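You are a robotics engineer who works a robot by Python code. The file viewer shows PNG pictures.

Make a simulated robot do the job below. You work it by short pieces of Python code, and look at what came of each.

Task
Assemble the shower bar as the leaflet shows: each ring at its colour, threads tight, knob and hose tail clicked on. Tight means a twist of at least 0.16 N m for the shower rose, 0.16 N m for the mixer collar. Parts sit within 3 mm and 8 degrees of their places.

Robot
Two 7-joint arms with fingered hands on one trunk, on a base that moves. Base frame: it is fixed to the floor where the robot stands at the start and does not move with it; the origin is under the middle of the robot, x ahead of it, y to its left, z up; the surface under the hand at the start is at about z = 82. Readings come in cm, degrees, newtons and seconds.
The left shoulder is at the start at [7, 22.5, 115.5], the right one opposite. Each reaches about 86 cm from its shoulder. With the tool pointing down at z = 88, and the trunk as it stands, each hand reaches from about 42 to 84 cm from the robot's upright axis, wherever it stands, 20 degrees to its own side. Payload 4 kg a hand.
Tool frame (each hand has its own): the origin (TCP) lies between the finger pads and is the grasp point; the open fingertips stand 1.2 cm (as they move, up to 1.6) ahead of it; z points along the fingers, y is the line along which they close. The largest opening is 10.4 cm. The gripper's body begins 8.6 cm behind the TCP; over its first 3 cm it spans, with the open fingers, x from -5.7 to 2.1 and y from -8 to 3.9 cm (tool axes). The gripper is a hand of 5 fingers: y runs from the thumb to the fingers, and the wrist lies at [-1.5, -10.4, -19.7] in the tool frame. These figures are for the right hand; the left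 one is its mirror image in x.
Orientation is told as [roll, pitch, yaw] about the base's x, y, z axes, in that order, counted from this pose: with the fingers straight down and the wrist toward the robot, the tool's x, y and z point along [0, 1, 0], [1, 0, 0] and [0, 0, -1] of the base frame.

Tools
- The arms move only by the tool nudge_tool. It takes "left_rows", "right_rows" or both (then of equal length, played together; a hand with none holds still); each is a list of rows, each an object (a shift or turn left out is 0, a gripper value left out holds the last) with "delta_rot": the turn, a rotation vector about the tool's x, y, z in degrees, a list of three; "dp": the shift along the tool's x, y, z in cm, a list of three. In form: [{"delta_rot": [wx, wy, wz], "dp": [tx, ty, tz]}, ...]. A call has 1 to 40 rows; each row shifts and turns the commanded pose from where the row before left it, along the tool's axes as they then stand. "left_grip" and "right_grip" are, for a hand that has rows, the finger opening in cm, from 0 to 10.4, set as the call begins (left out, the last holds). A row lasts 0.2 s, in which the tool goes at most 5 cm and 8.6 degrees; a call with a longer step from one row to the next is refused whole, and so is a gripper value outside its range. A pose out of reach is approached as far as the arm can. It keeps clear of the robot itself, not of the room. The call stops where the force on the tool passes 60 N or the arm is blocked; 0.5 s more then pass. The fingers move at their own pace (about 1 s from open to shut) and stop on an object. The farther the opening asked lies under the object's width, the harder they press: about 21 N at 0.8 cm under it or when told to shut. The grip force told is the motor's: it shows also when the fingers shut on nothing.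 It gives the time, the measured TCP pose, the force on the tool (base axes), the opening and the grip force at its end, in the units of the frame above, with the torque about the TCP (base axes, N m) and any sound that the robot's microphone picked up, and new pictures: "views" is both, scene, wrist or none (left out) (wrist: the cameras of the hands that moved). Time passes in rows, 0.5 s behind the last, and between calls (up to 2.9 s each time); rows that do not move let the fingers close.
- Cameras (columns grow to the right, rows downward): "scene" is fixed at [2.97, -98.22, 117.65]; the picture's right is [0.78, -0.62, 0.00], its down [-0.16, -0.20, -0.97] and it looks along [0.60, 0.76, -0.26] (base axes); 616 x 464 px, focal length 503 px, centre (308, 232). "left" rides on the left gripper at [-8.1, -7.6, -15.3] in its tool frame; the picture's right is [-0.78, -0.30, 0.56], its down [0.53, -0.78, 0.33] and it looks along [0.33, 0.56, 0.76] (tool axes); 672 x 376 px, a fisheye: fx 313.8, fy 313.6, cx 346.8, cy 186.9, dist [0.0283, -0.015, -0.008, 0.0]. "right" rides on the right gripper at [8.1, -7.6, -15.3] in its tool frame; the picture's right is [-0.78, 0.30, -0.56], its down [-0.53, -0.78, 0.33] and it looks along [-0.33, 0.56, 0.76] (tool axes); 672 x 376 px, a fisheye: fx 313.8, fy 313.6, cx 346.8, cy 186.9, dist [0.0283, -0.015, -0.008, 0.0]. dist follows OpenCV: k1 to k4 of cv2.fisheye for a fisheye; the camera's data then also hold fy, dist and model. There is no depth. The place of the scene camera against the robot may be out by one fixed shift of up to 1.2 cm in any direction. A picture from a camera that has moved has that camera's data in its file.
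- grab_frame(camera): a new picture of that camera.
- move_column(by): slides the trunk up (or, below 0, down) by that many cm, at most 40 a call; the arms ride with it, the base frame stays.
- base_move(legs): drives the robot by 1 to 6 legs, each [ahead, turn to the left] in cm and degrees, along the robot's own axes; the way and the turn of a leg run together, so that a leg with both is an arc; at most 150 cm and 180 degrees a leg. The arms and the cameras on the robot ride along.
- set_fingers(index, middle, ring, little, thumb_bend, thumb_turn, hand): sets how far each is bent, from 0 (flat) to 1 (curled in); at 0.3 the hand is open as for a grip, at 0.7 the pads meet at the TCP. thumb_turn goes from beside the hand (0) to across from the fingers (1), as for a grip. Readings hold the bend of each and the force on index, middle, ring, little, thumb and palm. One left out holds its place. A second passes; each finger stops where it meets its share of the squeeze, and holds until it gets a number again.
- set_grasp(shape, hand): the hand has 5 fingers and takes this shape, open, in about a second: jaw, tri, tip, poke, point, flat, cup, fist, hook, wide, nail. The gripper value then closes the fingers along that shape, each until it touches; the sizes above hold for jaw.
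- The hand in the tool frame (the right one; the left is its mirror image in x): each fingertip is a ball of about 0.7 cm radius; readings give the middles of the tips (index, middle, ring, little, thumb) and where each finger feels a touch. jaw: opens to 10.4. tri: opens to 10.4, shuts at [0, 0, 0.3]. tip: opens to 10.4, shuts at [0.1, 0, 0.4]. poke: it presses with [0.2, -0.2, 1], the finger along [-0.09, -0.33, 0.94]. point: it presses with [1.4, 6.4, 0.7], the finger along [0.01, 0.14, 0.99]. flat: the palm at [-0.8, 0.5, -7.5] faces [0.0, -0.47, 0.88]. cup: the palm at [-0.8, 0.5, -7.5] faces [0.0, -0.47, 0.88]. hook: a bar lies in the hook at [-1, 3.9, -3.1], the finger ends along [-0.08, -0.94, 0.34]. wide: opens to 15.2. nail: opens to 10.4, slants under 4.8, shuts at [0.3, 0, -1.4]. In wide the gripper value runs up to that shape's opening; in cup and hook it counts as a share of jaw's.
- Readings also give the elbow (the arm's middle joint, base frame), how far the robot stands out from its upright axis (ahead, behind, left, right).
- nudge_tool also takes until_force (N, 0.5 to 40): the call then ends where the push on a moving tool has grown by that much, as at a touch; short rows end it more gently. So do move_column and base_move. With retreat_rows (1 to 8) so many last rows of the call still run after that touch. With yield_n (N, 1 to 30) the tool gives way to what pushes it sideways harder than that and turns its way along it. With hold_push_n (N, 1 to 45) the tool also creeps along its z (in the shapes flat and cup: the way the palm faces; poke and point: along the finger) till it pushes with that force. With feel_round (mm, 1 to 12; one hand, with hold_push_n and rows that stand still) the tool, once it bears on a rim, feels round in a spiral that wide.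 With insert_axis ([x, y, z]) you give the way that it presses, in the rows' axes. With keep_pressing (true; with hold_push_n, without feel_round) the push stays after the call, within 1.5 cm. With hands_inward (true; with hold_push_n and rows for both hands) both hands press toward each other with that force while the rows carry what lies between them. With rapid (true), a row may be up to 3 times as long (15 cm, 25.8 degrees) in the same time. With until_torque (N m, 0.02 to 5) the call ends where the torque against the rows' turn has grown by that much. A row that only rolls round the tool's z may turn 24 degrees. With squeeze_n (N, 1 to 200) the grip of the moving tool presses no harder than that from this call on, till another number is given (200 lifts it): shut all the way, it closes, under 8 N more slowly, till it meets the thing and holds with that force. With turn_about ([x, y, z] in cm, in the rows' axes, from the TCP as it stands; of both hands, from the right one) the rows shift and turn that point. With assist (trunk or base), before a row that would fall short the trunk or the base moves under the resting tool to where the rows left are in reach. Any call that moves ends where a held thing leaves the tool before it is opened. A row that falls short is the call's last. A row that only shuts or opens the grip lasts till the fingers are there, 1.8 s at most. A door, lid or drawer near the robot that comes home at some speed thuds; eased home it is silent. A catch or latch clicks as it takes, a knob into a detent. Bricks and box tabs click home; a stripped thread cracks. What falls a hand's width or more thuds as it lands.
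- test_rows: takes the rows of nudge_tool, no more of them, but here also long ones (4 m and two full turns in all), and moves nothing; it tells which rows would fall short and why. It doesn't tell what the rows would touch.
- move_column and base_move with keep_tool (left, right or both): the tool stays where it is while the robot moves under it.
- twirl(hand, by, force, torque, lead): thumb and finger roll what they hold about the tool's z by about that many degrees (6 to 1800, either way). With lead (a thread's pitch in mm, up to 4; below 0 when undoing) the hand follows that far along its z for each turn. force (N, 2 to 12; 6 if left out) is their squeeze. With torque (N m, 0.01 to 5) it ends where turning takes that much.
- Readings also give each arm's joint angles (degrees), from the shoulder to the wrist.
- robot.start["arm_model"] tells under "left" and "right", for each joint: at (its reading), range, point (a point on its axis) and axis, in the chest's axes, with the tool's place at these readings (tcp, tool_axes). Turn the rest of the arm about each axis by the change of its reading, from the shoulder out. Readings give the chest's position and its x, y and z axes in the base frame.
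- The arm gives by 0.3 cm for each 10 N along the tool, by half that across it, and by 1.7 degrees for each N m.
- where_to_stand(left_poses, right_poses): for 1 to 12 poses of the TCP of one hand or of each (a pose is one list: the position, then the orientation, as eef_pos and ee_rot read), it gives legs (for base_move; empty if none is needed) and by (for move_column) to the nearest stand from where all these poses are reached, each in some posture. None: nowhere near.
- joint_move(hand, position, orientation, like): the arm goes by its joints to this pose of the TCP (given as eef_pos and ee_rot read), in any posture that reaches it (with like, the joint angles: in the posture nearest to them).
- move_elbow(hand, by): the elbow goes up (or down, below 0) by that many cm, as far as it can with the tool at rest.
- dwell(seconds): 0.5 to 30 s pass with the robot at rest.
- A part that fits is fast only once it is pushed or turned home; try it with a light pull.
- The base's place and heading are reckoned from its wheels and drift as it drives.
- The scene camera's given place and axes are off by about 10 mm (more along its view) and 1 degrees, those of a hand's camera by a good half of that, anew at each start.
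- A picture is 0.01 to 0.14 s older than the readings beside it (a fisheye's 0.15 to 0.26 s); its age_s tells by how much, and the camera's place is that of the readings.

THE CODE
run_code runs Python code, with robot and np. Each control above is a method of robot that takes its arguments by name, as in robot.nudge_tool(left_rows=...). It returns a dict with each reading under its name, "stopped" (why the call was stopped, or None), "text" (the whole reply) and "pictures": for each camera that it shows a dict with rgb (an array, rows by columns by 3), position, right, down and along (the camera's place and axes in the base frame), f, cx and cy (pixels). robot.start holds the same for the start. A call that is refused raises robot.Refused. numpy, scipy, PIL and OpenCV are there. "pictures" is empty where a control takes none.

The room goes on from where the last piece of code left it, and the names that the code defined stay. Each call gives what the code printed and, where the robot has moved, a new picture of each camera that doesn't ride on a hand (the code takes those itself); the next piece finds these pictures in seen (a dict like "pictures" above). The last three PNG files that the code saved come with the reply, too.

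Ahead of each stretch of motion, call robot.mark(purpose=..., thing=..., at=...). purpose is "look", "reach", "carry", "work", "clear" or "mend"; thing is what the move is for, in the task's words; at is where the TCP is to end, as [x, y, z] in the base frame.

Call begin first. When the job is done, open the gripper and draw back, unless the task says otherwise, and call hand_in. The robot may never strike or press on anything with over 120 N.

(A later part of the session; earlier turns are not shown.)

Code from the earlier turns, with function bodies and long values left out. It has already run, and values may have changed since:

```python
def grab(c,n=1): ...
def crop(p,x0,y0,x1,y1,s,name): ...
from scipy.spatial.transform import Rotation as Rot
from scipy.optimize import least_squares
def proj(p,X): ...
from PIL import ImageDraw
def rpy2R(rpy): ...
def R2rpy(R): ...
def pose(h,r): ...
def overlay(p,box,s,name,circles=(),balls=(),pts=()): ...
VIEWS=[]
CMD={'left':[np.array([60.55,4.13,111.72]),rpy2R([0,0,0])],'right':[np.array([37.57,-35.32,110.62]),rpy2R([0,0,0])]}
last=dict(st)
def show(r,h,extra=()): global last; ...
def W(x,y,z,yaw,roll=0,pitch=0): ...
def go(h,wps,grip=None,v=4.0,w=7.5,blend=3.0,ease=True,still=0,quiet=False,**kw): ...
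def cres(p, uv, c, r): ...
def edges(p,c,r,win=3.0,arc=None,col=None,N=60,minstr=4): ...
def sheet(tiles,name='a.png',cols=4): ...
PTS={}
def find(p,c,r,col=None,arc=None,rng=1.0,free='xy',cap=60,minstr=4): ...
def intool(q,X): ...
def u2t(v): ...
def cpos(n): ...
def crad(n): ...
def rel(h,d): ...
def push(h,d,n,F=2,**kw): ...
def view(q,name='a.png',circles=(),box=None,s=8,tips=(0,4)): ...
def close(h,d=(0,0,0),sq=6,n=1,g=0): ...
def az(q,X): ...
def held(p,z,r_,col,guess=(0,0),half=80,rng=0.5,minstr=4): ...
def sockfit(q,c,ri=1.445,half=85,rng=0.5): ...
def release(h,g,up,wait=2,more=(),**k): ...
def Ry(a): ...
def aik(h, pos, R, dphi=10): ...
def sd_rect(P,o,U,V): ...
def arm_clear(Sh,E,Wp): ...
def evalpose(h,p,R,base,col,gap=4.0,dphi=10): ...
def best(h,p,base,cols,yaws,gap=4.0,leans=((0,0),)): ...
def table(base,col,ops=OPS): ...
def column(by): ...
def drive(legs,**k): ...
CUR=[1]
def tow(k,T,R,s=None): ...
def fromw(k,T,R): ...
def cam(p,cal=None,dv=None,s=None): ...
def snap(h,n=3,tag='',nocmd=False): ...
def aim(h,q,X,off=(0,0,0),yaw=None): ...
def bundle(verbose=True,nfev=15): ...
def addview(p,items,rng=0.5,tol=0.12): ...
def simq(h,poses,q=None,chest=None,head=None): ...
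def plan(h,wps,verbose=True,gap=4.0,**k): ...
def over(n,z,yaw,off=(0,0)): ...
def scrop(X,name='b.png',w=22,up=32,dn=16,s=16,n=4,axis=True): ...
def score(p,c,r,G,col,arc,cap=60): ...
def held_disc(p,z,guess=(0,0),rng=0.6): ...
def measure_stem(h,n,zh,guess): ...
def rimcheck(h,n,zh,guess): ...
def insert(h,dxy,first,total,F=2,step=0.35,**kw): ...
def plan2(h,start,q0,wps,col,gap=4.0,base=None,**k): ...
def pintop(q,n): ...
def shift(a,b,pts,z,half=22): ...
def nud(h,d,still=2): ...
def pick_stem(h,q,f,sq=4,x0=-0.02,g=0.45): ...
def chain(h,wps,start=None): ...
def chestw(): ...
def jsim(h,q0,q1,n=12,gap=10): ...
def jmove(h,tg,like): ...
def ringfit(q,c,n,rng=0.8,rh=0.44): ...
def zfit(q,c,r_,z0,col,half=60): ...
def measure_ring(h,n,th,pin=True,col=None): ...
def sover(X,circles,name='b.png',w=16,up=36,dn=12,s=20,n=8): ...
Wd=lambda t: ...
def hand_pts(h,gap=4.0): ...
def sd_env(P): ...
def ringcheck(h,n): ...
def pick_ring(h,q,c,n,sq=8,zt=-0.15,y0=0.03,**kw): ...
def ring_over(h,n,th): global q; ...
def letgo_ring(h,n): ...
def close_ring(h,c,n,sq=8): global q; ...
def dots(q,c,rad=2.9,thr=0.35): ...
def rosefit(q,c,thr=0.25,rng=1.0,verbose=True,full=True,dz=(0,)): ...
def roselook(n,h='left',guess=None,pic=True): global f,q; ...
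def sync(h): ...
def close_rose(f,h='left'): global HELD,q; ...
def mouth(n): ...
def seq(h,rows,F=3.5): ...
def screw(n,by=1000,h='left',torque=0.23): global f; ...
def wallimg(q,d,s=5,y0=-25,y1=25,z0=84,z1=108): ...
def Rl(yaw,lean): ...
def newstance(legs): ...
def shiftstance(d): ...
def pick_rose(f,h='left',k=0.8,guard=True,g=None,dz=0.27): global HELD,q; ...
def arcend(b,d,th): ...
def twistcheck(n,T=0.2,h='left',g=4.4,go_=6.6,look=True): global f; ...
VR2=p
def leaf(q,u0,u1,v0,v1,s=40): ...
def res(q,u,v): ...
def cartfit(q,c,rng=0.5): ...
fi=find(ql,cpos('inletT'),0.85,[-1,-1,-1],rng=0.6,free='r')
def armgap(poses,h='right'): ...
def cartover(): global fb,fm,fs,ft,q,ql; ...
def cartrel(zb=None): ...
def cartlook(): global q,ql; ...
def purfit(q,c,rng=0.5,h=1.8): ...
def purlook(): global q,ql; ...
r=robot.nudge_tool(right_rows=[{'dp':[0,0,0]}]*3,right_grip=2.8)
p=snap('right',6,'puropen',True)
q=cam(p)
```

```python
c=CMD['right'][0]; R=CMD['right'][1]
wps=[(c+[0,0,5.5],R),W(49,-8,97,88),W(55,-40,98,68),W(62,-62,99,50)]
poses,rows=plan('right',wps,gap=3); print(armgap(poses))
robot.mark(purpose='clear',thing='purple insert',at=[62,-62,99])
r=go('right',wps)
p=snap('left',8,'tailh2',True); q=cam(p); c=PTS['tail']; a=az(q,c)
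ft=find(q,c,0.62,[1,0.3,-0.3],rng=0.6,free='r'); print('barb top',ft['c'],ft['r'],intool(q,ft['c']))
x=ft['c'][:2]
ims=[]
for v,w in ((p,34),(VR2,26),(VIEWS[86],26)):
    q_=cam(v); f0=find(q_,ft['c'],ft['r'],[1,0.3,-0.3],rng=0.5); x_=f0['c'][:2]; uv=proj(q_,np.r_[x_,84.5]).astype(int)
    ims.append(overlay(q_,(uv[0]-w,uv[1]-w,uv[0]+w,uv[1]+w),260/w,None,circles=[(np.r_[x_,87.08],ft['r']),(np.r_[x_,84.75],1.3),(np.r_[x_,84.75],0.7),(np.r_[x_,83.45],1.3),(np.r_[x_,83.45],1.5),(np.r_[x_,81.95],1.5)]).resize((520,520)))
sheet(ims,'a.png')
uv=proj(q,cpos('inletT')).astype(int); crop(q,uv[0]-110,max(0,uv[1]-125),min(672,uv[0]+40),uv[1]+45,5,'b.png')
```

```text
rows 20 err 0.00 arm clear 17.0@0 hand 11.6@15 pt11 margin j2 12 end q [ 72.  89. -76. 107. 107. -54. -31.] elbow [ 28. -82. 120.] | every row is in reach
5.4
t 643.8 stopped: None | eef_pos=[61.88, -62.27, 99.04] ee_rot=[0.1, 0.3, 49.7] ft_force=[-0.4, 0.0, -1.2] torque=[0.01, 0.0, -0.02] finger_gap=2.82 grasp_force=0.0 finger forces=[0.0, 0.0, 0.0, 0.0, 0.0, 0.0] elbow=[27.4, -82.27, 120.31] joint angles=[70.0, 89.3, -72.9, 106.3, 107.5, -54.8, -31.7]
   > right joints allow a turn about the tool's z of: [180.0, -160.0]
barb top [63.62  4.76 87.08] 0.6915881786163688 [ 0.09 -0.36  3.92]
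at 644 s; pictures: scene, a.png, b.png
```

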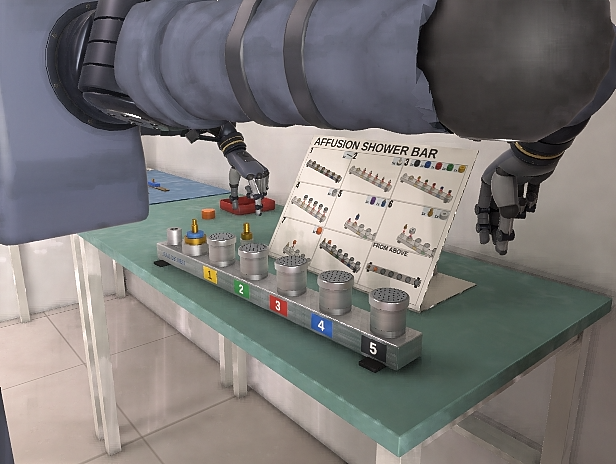

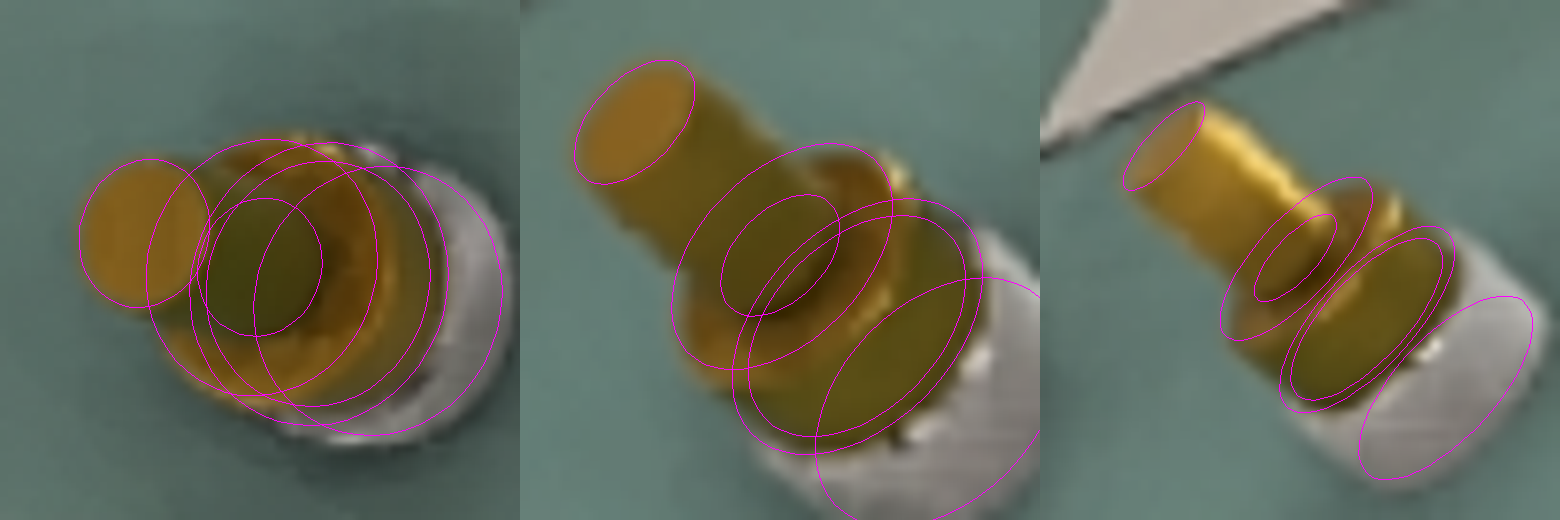

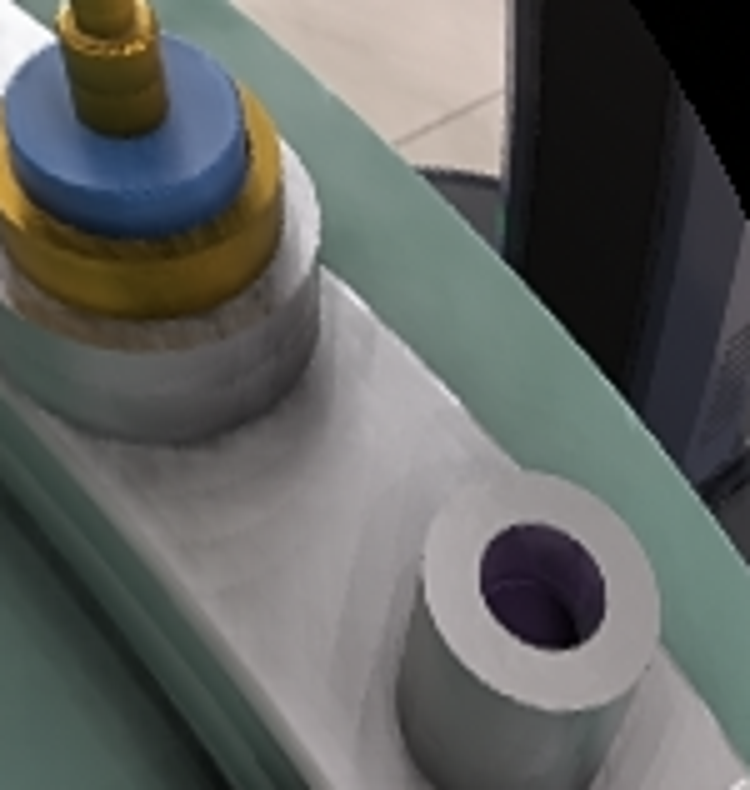

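```python
robot.mark(purpose='reach',thing='hose tail',at=[63.6,4.76,85.7])
r=robot.set_grasp(shape='tri',hand='left'); show(r,'left')
t=intool(q,ft['c']); tg=rel('left',[t[0]*0.8,(t[1]-0.12)*0.8,t[2]-1.6])
r=go('left',[tg],grip=3.2,v=0.6,still=2)
TB=[1,0.3,-0.3]
p=snap('left',5,'tail2',True); q=cam(p); ft=find(q,ft['c'],0.69,TB,rng=0.6); t=intool(q,ft['c']); print(t,ft['n'],last['left_finger_gap'])
view(q,'a.png',circles=[(ft['c'],0.69),(ft['c']-[0,0,2.55],1.4)],box=(310,190,420,290),s=7,tips=(0,1,4))
```

```text
t 644.7 stopped: None | eef_pos=[63.5, 4.63, 91.13] ee_rot=[0.0, 0.3, -80.3] ft_force=[0.1, 0.2, -0.7] torque=[-0.02, 0.01, -0.01] finger_gap=9.27 grasp_force=0.2 finger forces=[0.0, 0.0, 0.1, 0.1, 0.0, 0.0] elbow=[32.91, 21.85, 112.64] joint angles=[68.1, 50.4, -72.0, 75.5, 110.9, -72.8, -70.6]
t 646.9 stopped: None | eef_pos=[63.64, 5.02, 88.68] ee_rot=[0.0, 0.3, -80.3] ft_force=[-0.5, 1.1, 0.0] torque=[-0.02, 0.01, 0.03] finger_gap=3.23 grasp_force=0.1 finger forces=[0.0, 0.0, 0.0, 0.0, 0.1, 0.1] elbow=[33.23, 21.47, 111.78] joint angles=[65.7, 49.6, -71.9, 73.5, 110.5, -71.4, -73.1]
   > left joints allow a turn about the tool's z of: [110.0, -220.0]
[0.09 0.02 1.62] 31 3.23
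at 647 s; pictures: scene, a.png
```

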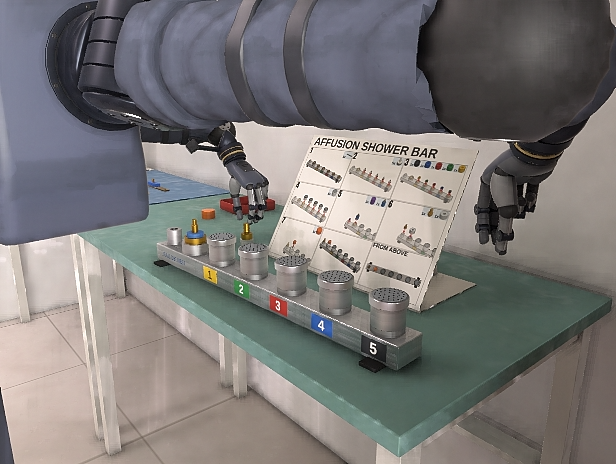

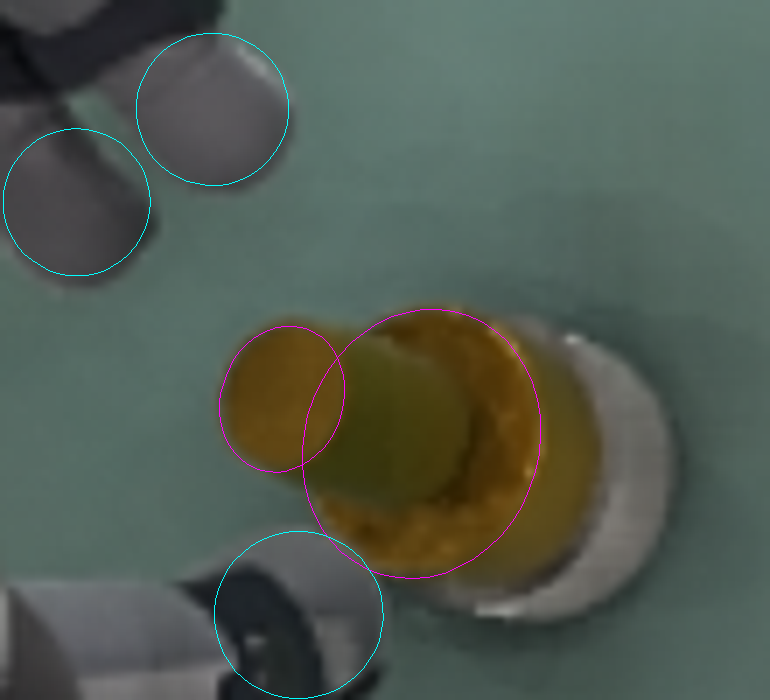

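```python
r=go('left',[rel('left',[0.05,-0.06,2.88])],v=1.0,still=2)
def tailfit(q,c,rng=0.5):
    a=az(q,c); ft=find(q,c,0.69,TB,rng=rng,minstr=2); fb=find(q,np.array(c)-[0,0,3.75],1.4,[1,0.6,-1],arc=(a-55,a+75),rng=rng,minstr=2)
    print('top',intool(q,ft['c']).round(2),ft['n'],'body foot',intool(q,fb['c']).round(2),fb['n']); return ft,fb
p=snap('left',5,'tailpre',True); q=cam(p); ft,fb=tailfit(q,ft['c']); t=intool(q,ft['c'])
view(q,'b.png',circles=[(ft['c'],0.69),(ft['c']-[0,0,2.55],1.4),(fb['c'],1.4)],box=(300,190,410,290),s=6,tips=(0,1,4))
assert abs(t[0])<0.22 and abs(t[1]-0.12)<0.22 and abs(t[2]+1.3)<0.25
r=robot.nudge_tool(left_rows=[{'dp':[0,0,0]}]*6,left_grip=0.2,squeeze_n=12); show(r,'left',['fingertips','touch','mean force'])
p=snap('left',5,'tailgrip',True); q=cam(p); ft,fb=tailfit(q,ft['c']); HT=[intool(q,ft['c']),intool(q,fb['c'])]
view(q,'a.png',circles=[(ft['c'],0.69),(ft['c']-[0,0,2.55],1.4),(fb['c'],1.4)],box=(300,190,410,290),s=6,tips=(0,1,4))
```

```text
t 648.2 stopped: None | eef_pos=[63.59, 5.21, 85.84] ee_rot=[0.0, 0.3, -80.3] ft_force=[-0.5, 0.4, -0.8] torque=[0.01, 0.01, -0.03] finger_gap=3.26 grasp_force=0.0 finger forces=[0.0, 0.0, 0.1, 0.1, 0.0, 0.0] elbow=[32.97, 20.75, 110.65] joint angles=[62.9, 48.4, -71.8, 70.9, 110.0, -69.8, -76.0]
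   > left joints allow a turn about the tool's z of: [110.0, -220.0]
top [ 0.02  0.27 -1.29] 39 body foot [0.53 0.87 2.46] 17
t 651.0 stopped: None | eef_pos=[63.51, 5.07, 85.89] ee_rot=[0.0, 0.2, -80.3] ft_force=[-0.1, 0.3, 1.3] torque=[-0.05, -0.02, -0.02] finger_gap=1.17 grasp_force=8.5 finger forces=[6.1, 1.4, 0.0, 0.1, 6.1, 0.0] elbow=[32.97, 20.75, 110.65] joint angles=[62.9, 48.4, -71.7, 70.9, 110.1, -69.9, -76.0] fingertips=[[-0.86, 1.18, 0.53], [0.93, 1.14, 0.24], [2.48, -0.47, -6.46], [3.67, -0.72, -7.03], [0.04, -1.16, 0.23]] touch=[[-0.61, 1.29, 0.99], [0.54, 0.83, 0.11], None, None, [-0.04, -0.66, 0.28]] mean force=[-0.18, -0.62, 0.68]
   > left joints allow a turn about the tool's z of: [110.0, -220.0]
top [ 0.06  0.29 -1.23] 46 body foot [0.56 0.79 2.52] 16
at 651 s; pictures: scene, b.png, a.png
```

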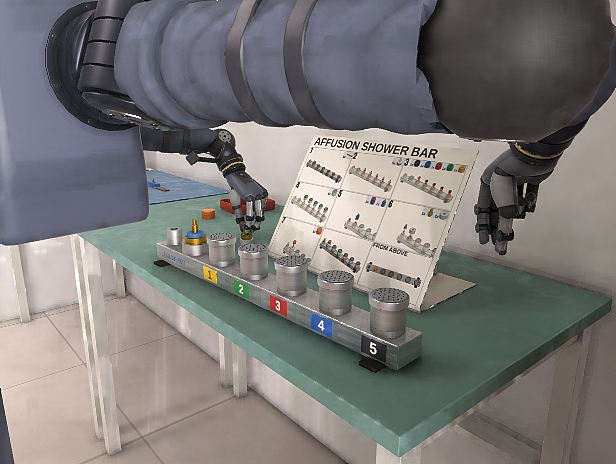

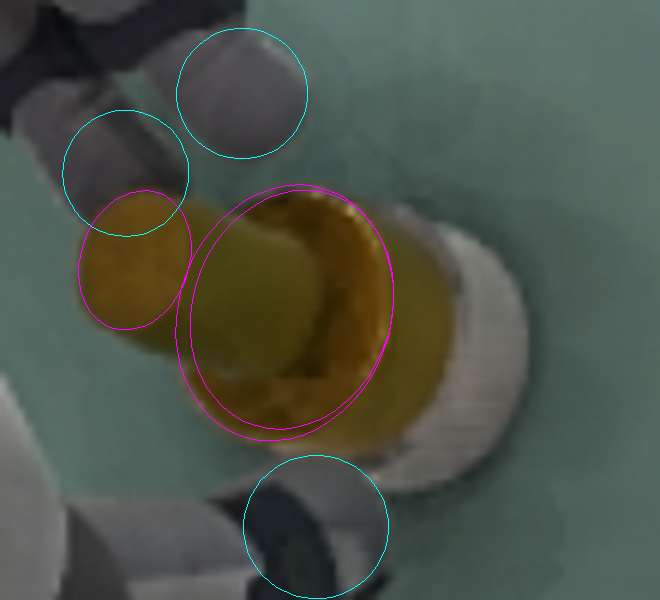

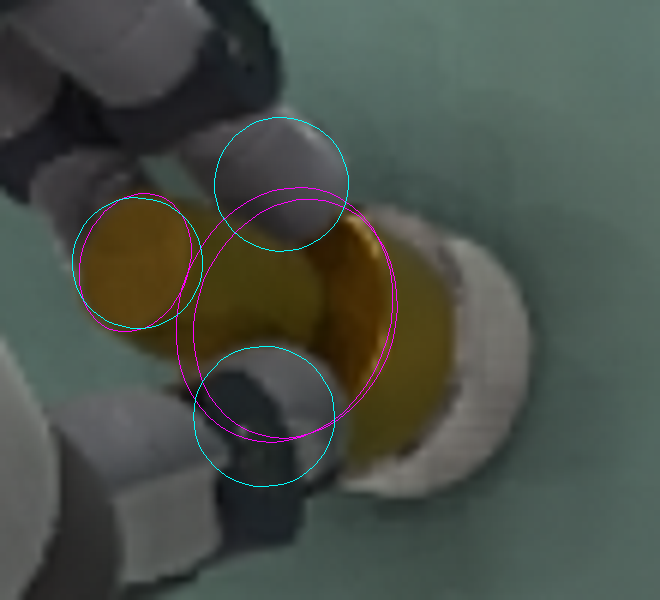

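```python
sync('left'); CMD['left'][1]=rpy2R([0,0,-80.2])
robot.mark(purpose='carry',thing='hose tail',at=[44.6,3.7,91.4])
r=robot.nudge_tool(left_rows=[{'dp':[0,0,-0.4]},{'dp':[0,0,-0.6]},{'dp':[0,0,-0.8]},{'dp':[0,0,-1.0]},{'dp':[0,0,-1.0]},{'dp':[0,0,-0.7]},{'dp':[0,0,0]},{'dp':[0,0,0]}]); show(r,'left',['fingertips','touch','mean force']); CMD['left'][0][2]+=4.5
p=snap('left',6,'taillift',True); q=cam(p); view(q,'a.png',box=(300,190,430,300),s=7,tips=())
sover(q['T']-[0,0,2],[],up=20,dn=36,w=18,s=13)
```

```text
sync [63.5   4.83 85.89] [  0.    0.2 -80.2]
t 652.7 stopped: None | eef_pos=[63.57, 5.17, 90.29] ee_rot=[0.0, 0.3, -80.3] ft_force=[-0.5, 0.8, -1.1] torque=[0.01, -0.04, -0.02] finger_gap=0.88 grasp_force=12.5 finger forces=[7.5, 2.6, 0.0, 0.0, 9.0, 0.0] elbow=[33.08, 21.78, 112.38] joint angles=[67.5, 50.3, -72.0, 74.3, 111.0, -72.7, -72.0] fingertips=[[-0.96, 1.11, 0.6], [0.87, 1.12, 0.3], [2.48, -0.47, -6.46], [3.75, -0.46, -7.02], [-0.04, -1.15, 0.31]] touch=[[-0.71, 0.78, 0.57], [0.4, 0.81, 0.25], None, None, [0.04, -0.57, 0.28]] mean force=[-0.17, 0.0, -0.55]
   > left joints allow a turn about the tool's z of: [110.0, -220.0]
at 653 s; pictures: scene, a.png, b.png
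```

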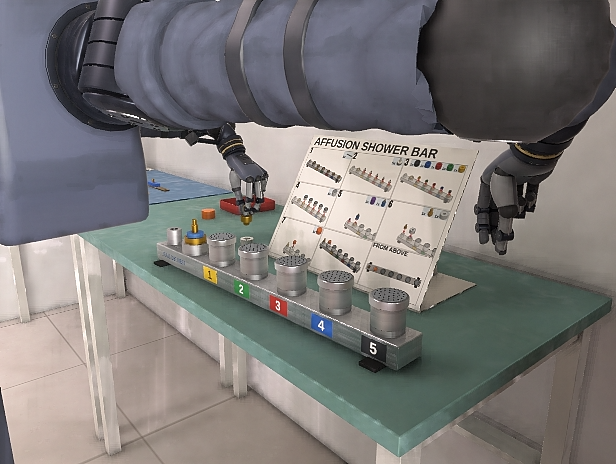

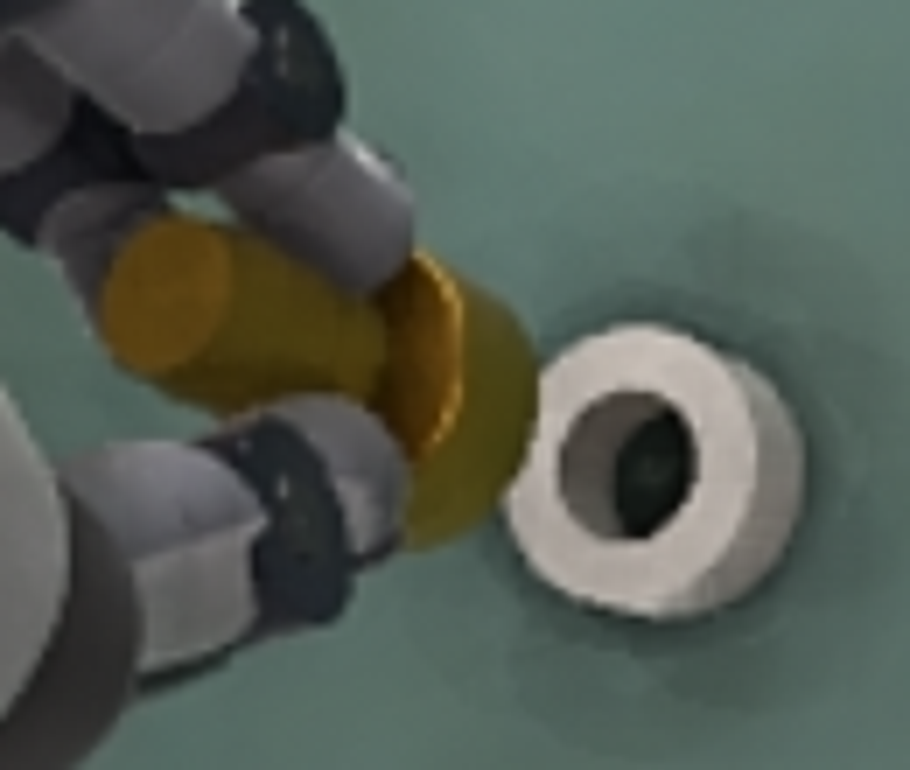

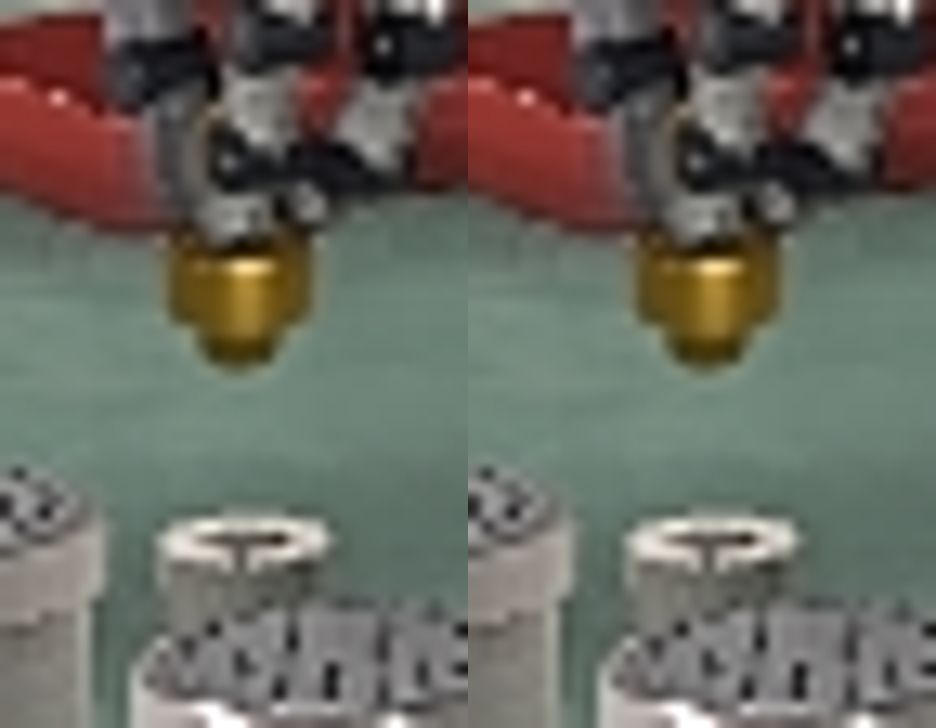

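```python
def tiltcam(q,c,n):
    # copy of camera q in a frame whose z is n and which keeps the point c
    ax=np.cross([0,0,1.],n); A=Rot.from_rotvec(ax/max(np.linalg.norm(ax),1e-9)*np.arcsin(min(1,np.linalg.norm(ax)))).as_matrix()
    u=dict(q); u['position']=c+A.T@(q['position']-c)
    for k in ('right','down','along'): u[k]=A.T@q[k]
    return u,A
def axisfit(q,c,parts,n=(0,0,1.),iters=4,win=(3,2,1.5,1.2),zfree=False):
    c=np.array(c,float); n=np.array(n,float); x=np.r_[c,n[:2]]
    mk=lambda x:(x[:3],np.r_[x[3:5],np.sqrt(1-x[3]**2-x[4]**2)])
    for w in win:
        c_,n_=mk(x); u,A=tiltcam(q,c_,n_); a=az(u,c_); E=[]
        for s,r_,arc,col in parts: E.append(edges(u,c_-[0,0,s],r_,w,None if arc is None else np.array(arc)+a,col,minstr=1.5))
        def F(x):
            c_,n_=mk(x); u,A=tiltcam(q,c_,n_); return np.concatenate([cres(u,e,c_-[0,0,s],r_) for e,(s,r_,_,_) in zip(E,parts) if len(e)]+[[(x[2]-c[2])*(2 if zfree else 100)]])
        s_=least_squares(F,x,loss='cauchy',f_scale=0.5); x=s_.x
    c_,n_=mk(x); return dict(c=c_,n=n_,E=E,rms=np.sqrt(np.mean(np.clip(s_.fun,-1,1)**2)),N=[len(e) for e in E])
def drawaxis(q,f,circles,box,s,name=None):
    u,A=tiltcam(q,f['c'],f['n']); im=overlay(u,box,s,None,circles=[(f['c']-[0,0,a],r_) for a,r_ in circles]); d=ImageDraw.Draw(im)
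    if q.get('hand'):
        for e in f.get('E',[]):
            for a,b in e: a,b=(a-box[0]+.5)*s,(b-box[1]+.5)*s; d.ellipse([a-1.5,b-1.5,a+1.5,b+1.5],fill=(0,255,0))
    if name: im.save(name)
    return im
# calibrate on the picture with the tail still upright in its stand
q0=cam([v for v in VIEWS if v['tag']=='tailpre'][0]); f0=find(q0,[63.6,4.8,87.08],0.69,TB,rng=0.5,minstr=2); c0=f0['c']; a=az(q0,c0)
for s0,col in ((2.55,[1,0.3,0]),(3.75,[0,-0.3,-1])):
    e=edges(q0,c0-[0,0,s0],1.4,3,(a-60,a+70),col,minstr=1.5); s_=least_squares(lambda y:cres(q0,e,c0-[0,0,y[0]],y[1]),[s0,1.4],loss='cauchy',f_scale=.4); print(s_.x,len(e),s_.fun.std())
TP=[(0,0.69,None,TB),(2.55,1.4,(-35,60),[1,0.3,0]),(3.75,1.4,(-55,75),[0.5,-0.1,-1])]
g0=axisfit(q0,c0,TP); print('upright',g0['n'],g0['rms'],g0['N'])
ftop=find(q,Wd(HT[0]),0.69,TB,rng=0.5,minstr=2)
g=axisfit(q,ftop['c'],TP,n=(0,0,1),win=(5,3,2,1.5,1.2)); print('now',intool(q,g['c']),np.degrees(q['R'].T@-g['n'])[:2],g['rms'],g['N'])
CI=[(0,0.69),(2.55,1.4),(3.75,1.4),(5.0,0.78)]
A=drawaxis(q0,g0,CI,(300,190,410,290),7); B=drawaxis(q,g,CI,(300,190,410,290),7); sheet([A,B],'a.png')
S=grab('scene',10); sc=cam(S); uv=proj(sc,g['c']).astype(int); bx=(uv[0]-16,uv[1]-6,uv[0]+16,uv[1]+28); sheet([drawaxis(sc,g,CI,bx,18),overlay(sc,bx,18,None)],'b.png')
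```

```text
[2.55 1.39] 20 1.1061133670829397
[3.98 1.35] 21 0.8065994076427805
upright [ 0.01 -0.02  1.  ] 0.3977702009508208 [42, 13, 20]
now [-0.06  0.35 -1.23] [ 0.81 -5.55] 0.37395965006741627 [53, 11, 21]
at 653 s; pictures: a.png, b.png
```

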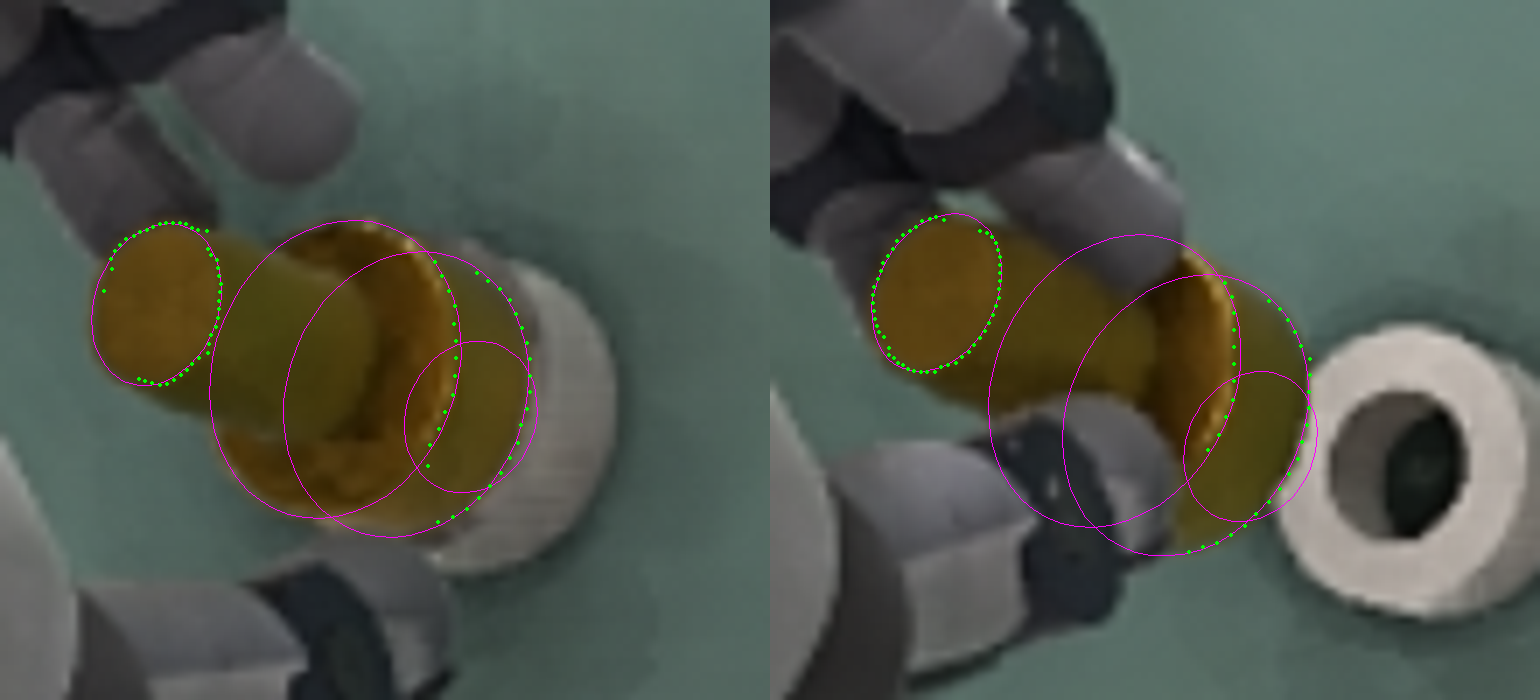

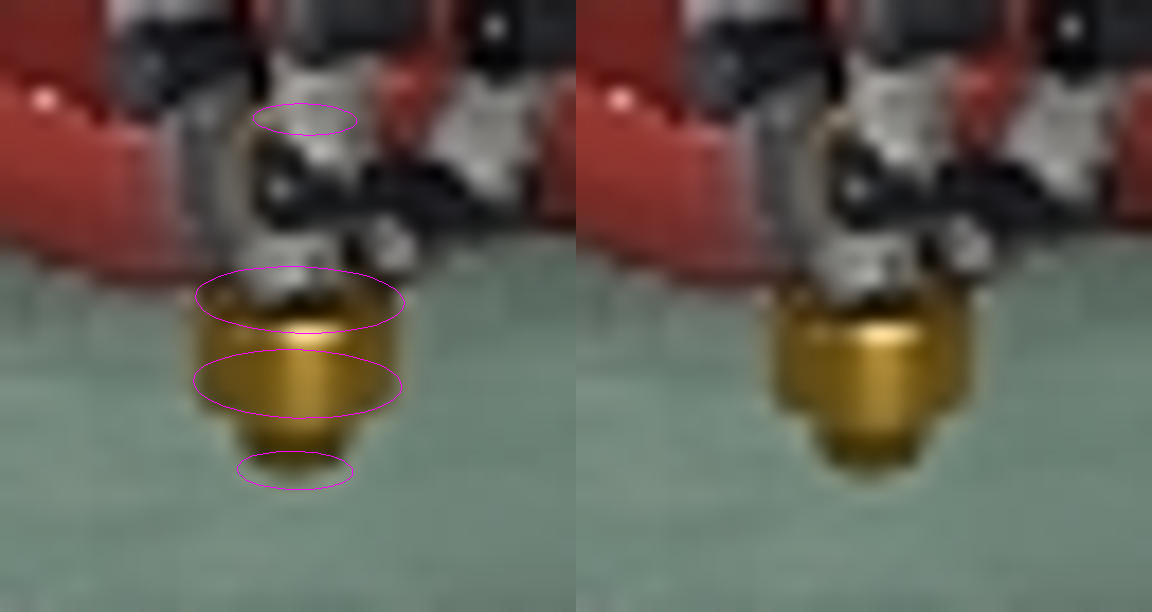

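```python
def plumb(ax,yaw):
    ax=np.array(ax,float)/np.linalg.norm(ax); k=np.cross(ax,[0,0,1.]); return rpy2R([0,0,yaw])@Rot.from_rotvec(k/np.linalg.norm(k)*np.arcsin(np.linalg.norm(k))).as_matrix()
ax=np.array([0.02,-0.075,1]); RT=plumb(ax,-85); print(RT@ax, R2rpy(RT))
HTop=intool(q,g['c']); tip=HTop+4.9*ax/np.linalg.norm(ax); INL=np.array([44.63,3.68,88.93])
P=INL+[0,0,0.65]-RT@tip; print(P)
c=CMD['left'][0]
wps=[(c+[-2,0,3.5],CMD['left'][1]),(P+[1,0,2.0],RT),(P,RT)]
plan('left',wps,gap=1.5)
r=go('left',wps,v=3,still=3)
def taillook(sw=True):
    global q,g,fi
    p=snap('left',6,'tailover',True); q=cam(p)
    g=axisfit(q,Wd(HTop),[(0,0.69,None,TB),(3.75,1.4,(-55,75),[0.5,-0.1,-1])],n=-(q['R']@ax)/np.linalg.norm(ax),win=(3,2,1.5,1.2))
    n=g['n']-[0.01,-0.02,0]; tp=g['c']-4.9*n
    a=az(q,INL); fi=find(q,INL,1.59,None,arc=(a-60,a+70),rng=0.4,minstr=1.2); fb=find(q,INL-[0,0,3.15],1.59,None,arc=(a-70,a+70),rng=0.4,minstr=1.2)
    print('top',intool(q,g['c']).round(2),'lean deg',np.degrees(n[:2]).round(1),'tip',tp.round(2),'inlet top',fi['c'].round(2),fi['n'],'foot',fb['c'].round(2),fb['n'],'| move(world)',(fi['c']-tp).round(2),(INL-tp).round(2))
    A=drawaxis(q,g,CI,(300,190,420,290),6); B=overlay(q,(300,190,420,290),6,None,circles=[(fi['c'],1.59),(fi['c'],0.85),(fb['c'],1.59)]); sheet([A,B],'a.png')
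    sover(INL,[(cpos('inletT'),1.59),(cpos('inletT'),0.85),(g['c']-3.75*n-(INL-cpos('inletT')),1.4),(tp-(INL-cpos('inletT')),0.75)],up=22,dn=10,w=15,s=17); return tp
tp=taillook()
```

```text
[ 0. -0. -1.] [ -1.15  -4.29 -84.96]
[44.65  3.94 93.23]
rows 7 err 0.00 arm clear 17.8@0 hand 7.2@0 pt12 margin j4 29 end q [ 58.  81. -71. 115. 120. -64. -71.] elbow [ 17.  28. 117.] | every row is in reach
t 655.2 stopped: None | eef_pos=[44.54, 4.23, 93.29] ee_rot=[-1.5, -4.0, -85.1] ft_force=[0.0, -0.4, -2.0] torque=[-0.03, -0.01, 0.03] finger_gap=0.9 grasp_force=12.3 finger forces=[8.0, 2.2, 0.1, 0.1, 9.3, 0.0] elbow=[17.21, 28.06, 117.35] joint angles=[57.3, 81.0, -69.7, 114.3, 120.0, -64.3, -71.0]
   > left joints allow a turn about the tool's z of: [140.0, -90.0]
top [-0.06  0.36 -1.23] lean deg [-0.6 -0.1] tip [44.69  3.73 89.53] inlet top [44.7   3.7  88.93] 21 foot [44.63  3.78 85.78] 17 | move(world) [ 0.   -0.03 -0.6 ] [-0.06 -0.05 -0.6 ]
at 655 s; pictures: scene, a.png, b.png
```

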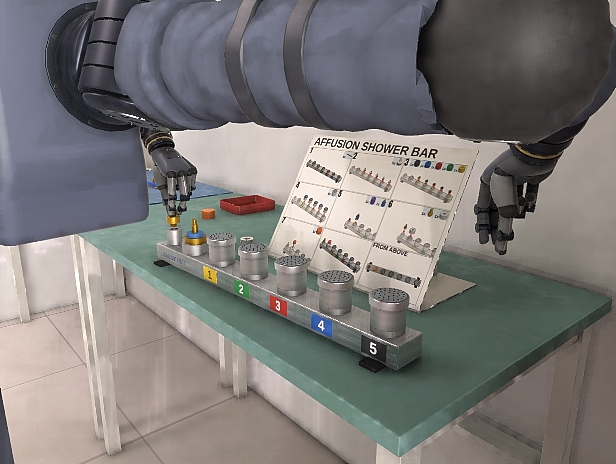

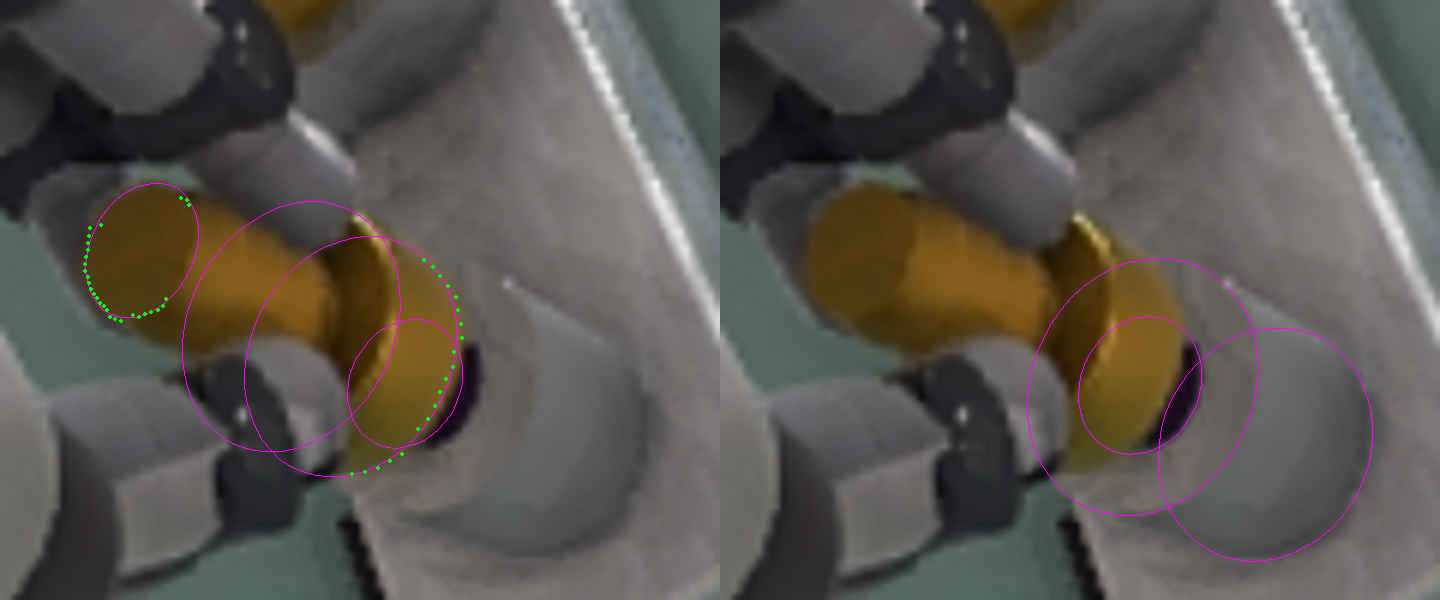

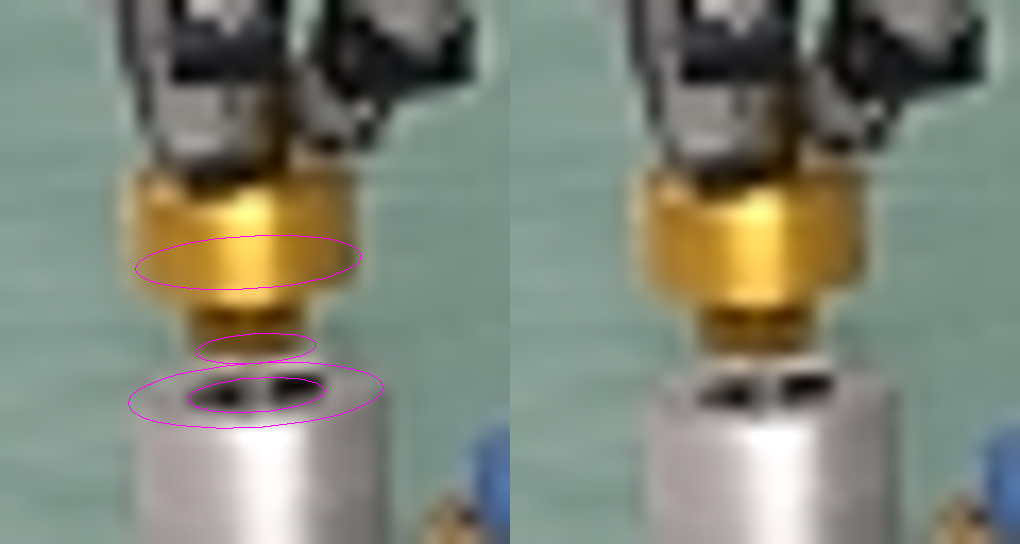

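```python
def seqw(h,ds,F=3,**kw):
    R=CMD[h][1]; rows=[{'dp':[float(x) for x in R.T@np.array(d,float)]} for d in ds]
    r=robot.nudge_tool(**{h+'_rows':rows},until_force=F,**kw); r['text']='\n'.join(l for l in r['text'].split('\n') if not l.startswith('stopped in')); show(r,h,['touch']); CMD[h]=[tow(CUR[0],*pose(h,last))[0],R]; return r
r=seqw('left',[[0.03,-0.02,-0.2]]+[[0,0,-0.15]]*11,F=4)
tp=taillook()
```

```text
t 658.0 stopped: stopped in row 11 (left hand): the force on the tool changed by as much as was asked; the commanded pose now lies on the row's line, as far along as the tool got | eef_pos=[44.66, 4.22, 91.67] ee_rot=[-1.5, -4.0, -85.1] ft_force=[-0.5, 0.6, -2.4] torque=[0.01, -0.03, 0.0] finger_gap=1.01 grasp_force=12.1 finger forces=[9.6, 3.9, 0.0, 0.0, 9.9, 0.1] elbow=[17.69, 27.86, 117.01] joint angles=[55.7, 80.2, -70.4, 113.6, 119.1, -62.8, -72.1] touch=[[-0.58, 0.68, 0.45], [0.52, 0.73, 0.21], None, None, [0.03, -0.54, 0.31]]
   > left joints allow a turn about the tool's z of: [140.0, -90.0]
   > heard: snap
top [-0.13  0.45 -1.22] lean deg [-2.3 -3. ] tip [44.8   3.86 87.97] inlet top [44.7   3.78 88.93] 21 foot [44.52  3.88 85.78] 11 | move(world) [-0.11 -0.08  0.96] [-0.17 -0.18  0.96]
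at 658 s; pictures: scene, a.png, b.png
```

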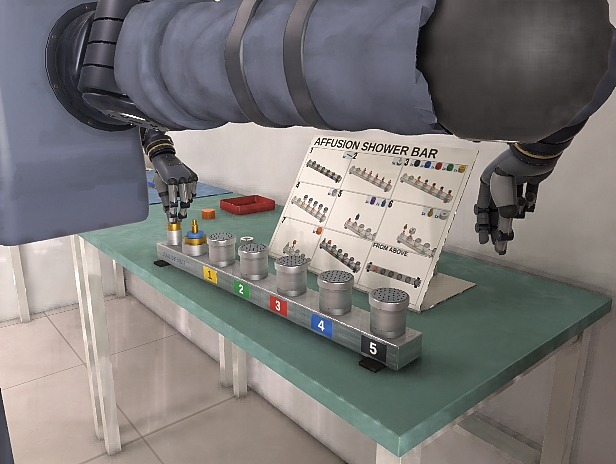

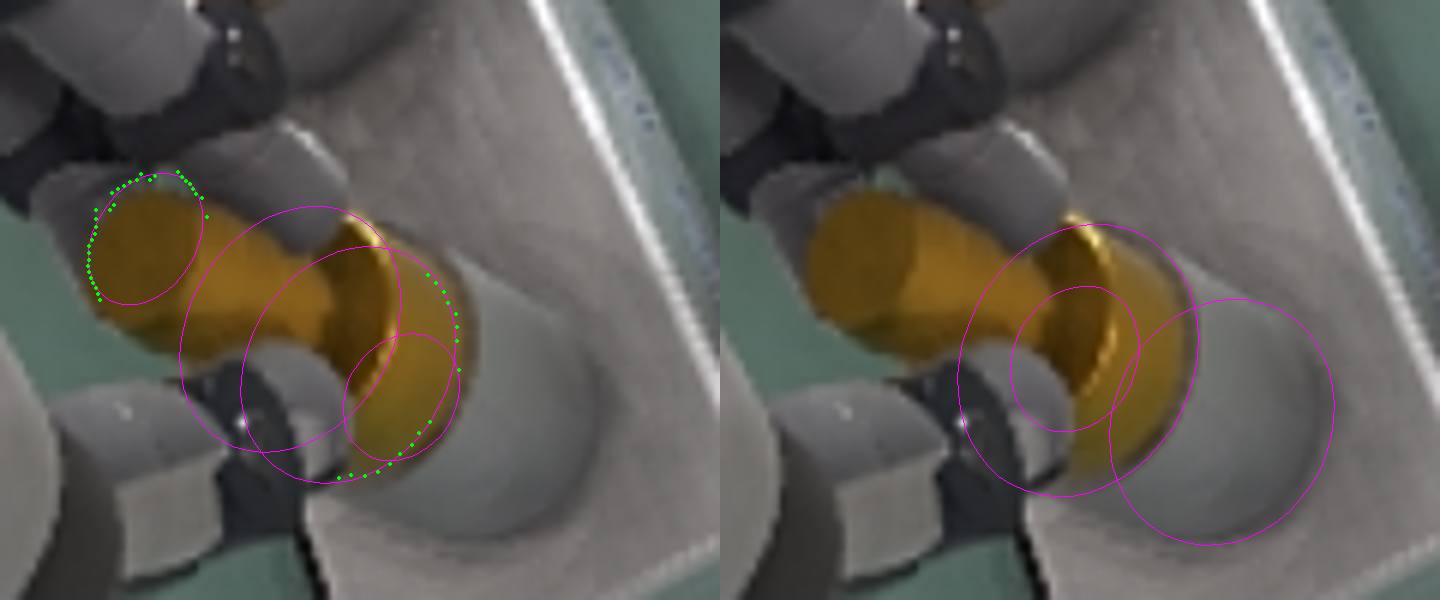

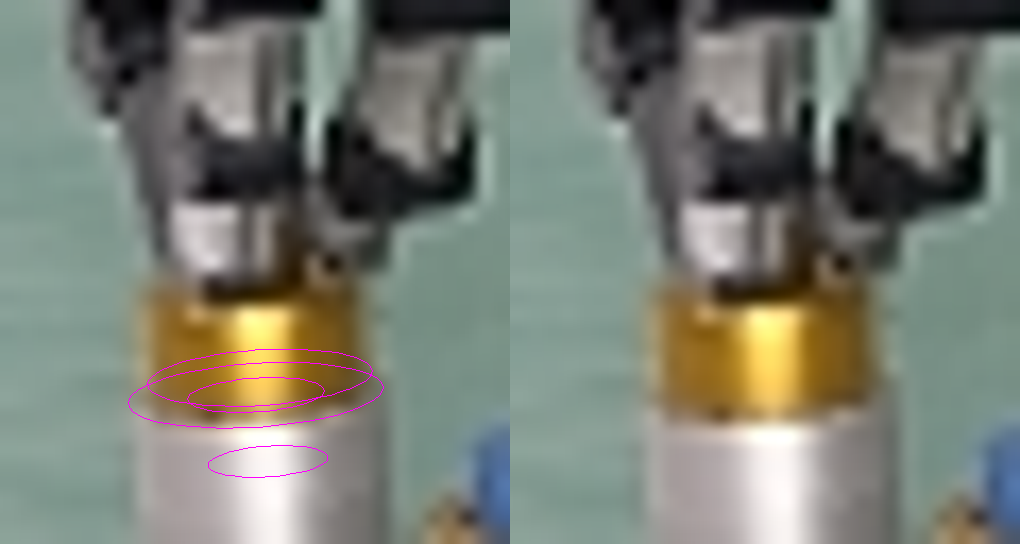

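```python
robot.mark(purpose='work',thing='hose tail',at=[44.6,3.9,91.9])
r=seqw('left',[[0,0,0.07]]*6,F=2.5)
sover(INL,[(cpos('inletT'),1.59)],up=22,dn=10,w=15,s=17); print(r['text'][-300:])
```

```text
t 659.2 stopped: stopped in row 3 (left hand): the force on the tool changed by as much as was asked; the commanded pose now lies on the row's line, as far along as the tool got | eef_pos=[44.67, 4.23, 91.67] ee_rot=[-1.5, -4.0, -85.1] ft_force=[-0.5, -0.4, -0.5] torque=[0.04, -0.01, -0.01] finger_gap=1.0 grasp_force=12.1 finger forces=[10.0, 3.9, 0.0, 0.0, 9.6, 0.1] elbow=[17.69, 27.86, 117.01] joint angles=[55.6, 80.2, -70.4, 113.6, 119.1, -62.8, -72.2] touch=[[-0.63, 0.8, 0.49], [0.41, 0.67, 0.25], None, None, [-0.15, -0.65, 0.3]]
   > left joints allow a turn about the tool's z of: [140.0, -90.0]
 allow a turn about the tool's z of: [140.0, -90.0]
trunk travel left (down, up): [-70.0, 24.0]
robot x, y, heading: [10.86, -28.49, 7.2]
stands out: [52.1, 27.0, 61.6, 61.5]
chest position: [11.02, -28.17, 120.52]
chest axes: [[0.992, 0.1261, -0.0001], [-0.1261, 0.992, -0.0001], [0.0, 0.0001, 1.0]]
at 659 s; pictures: scene, b.png
```

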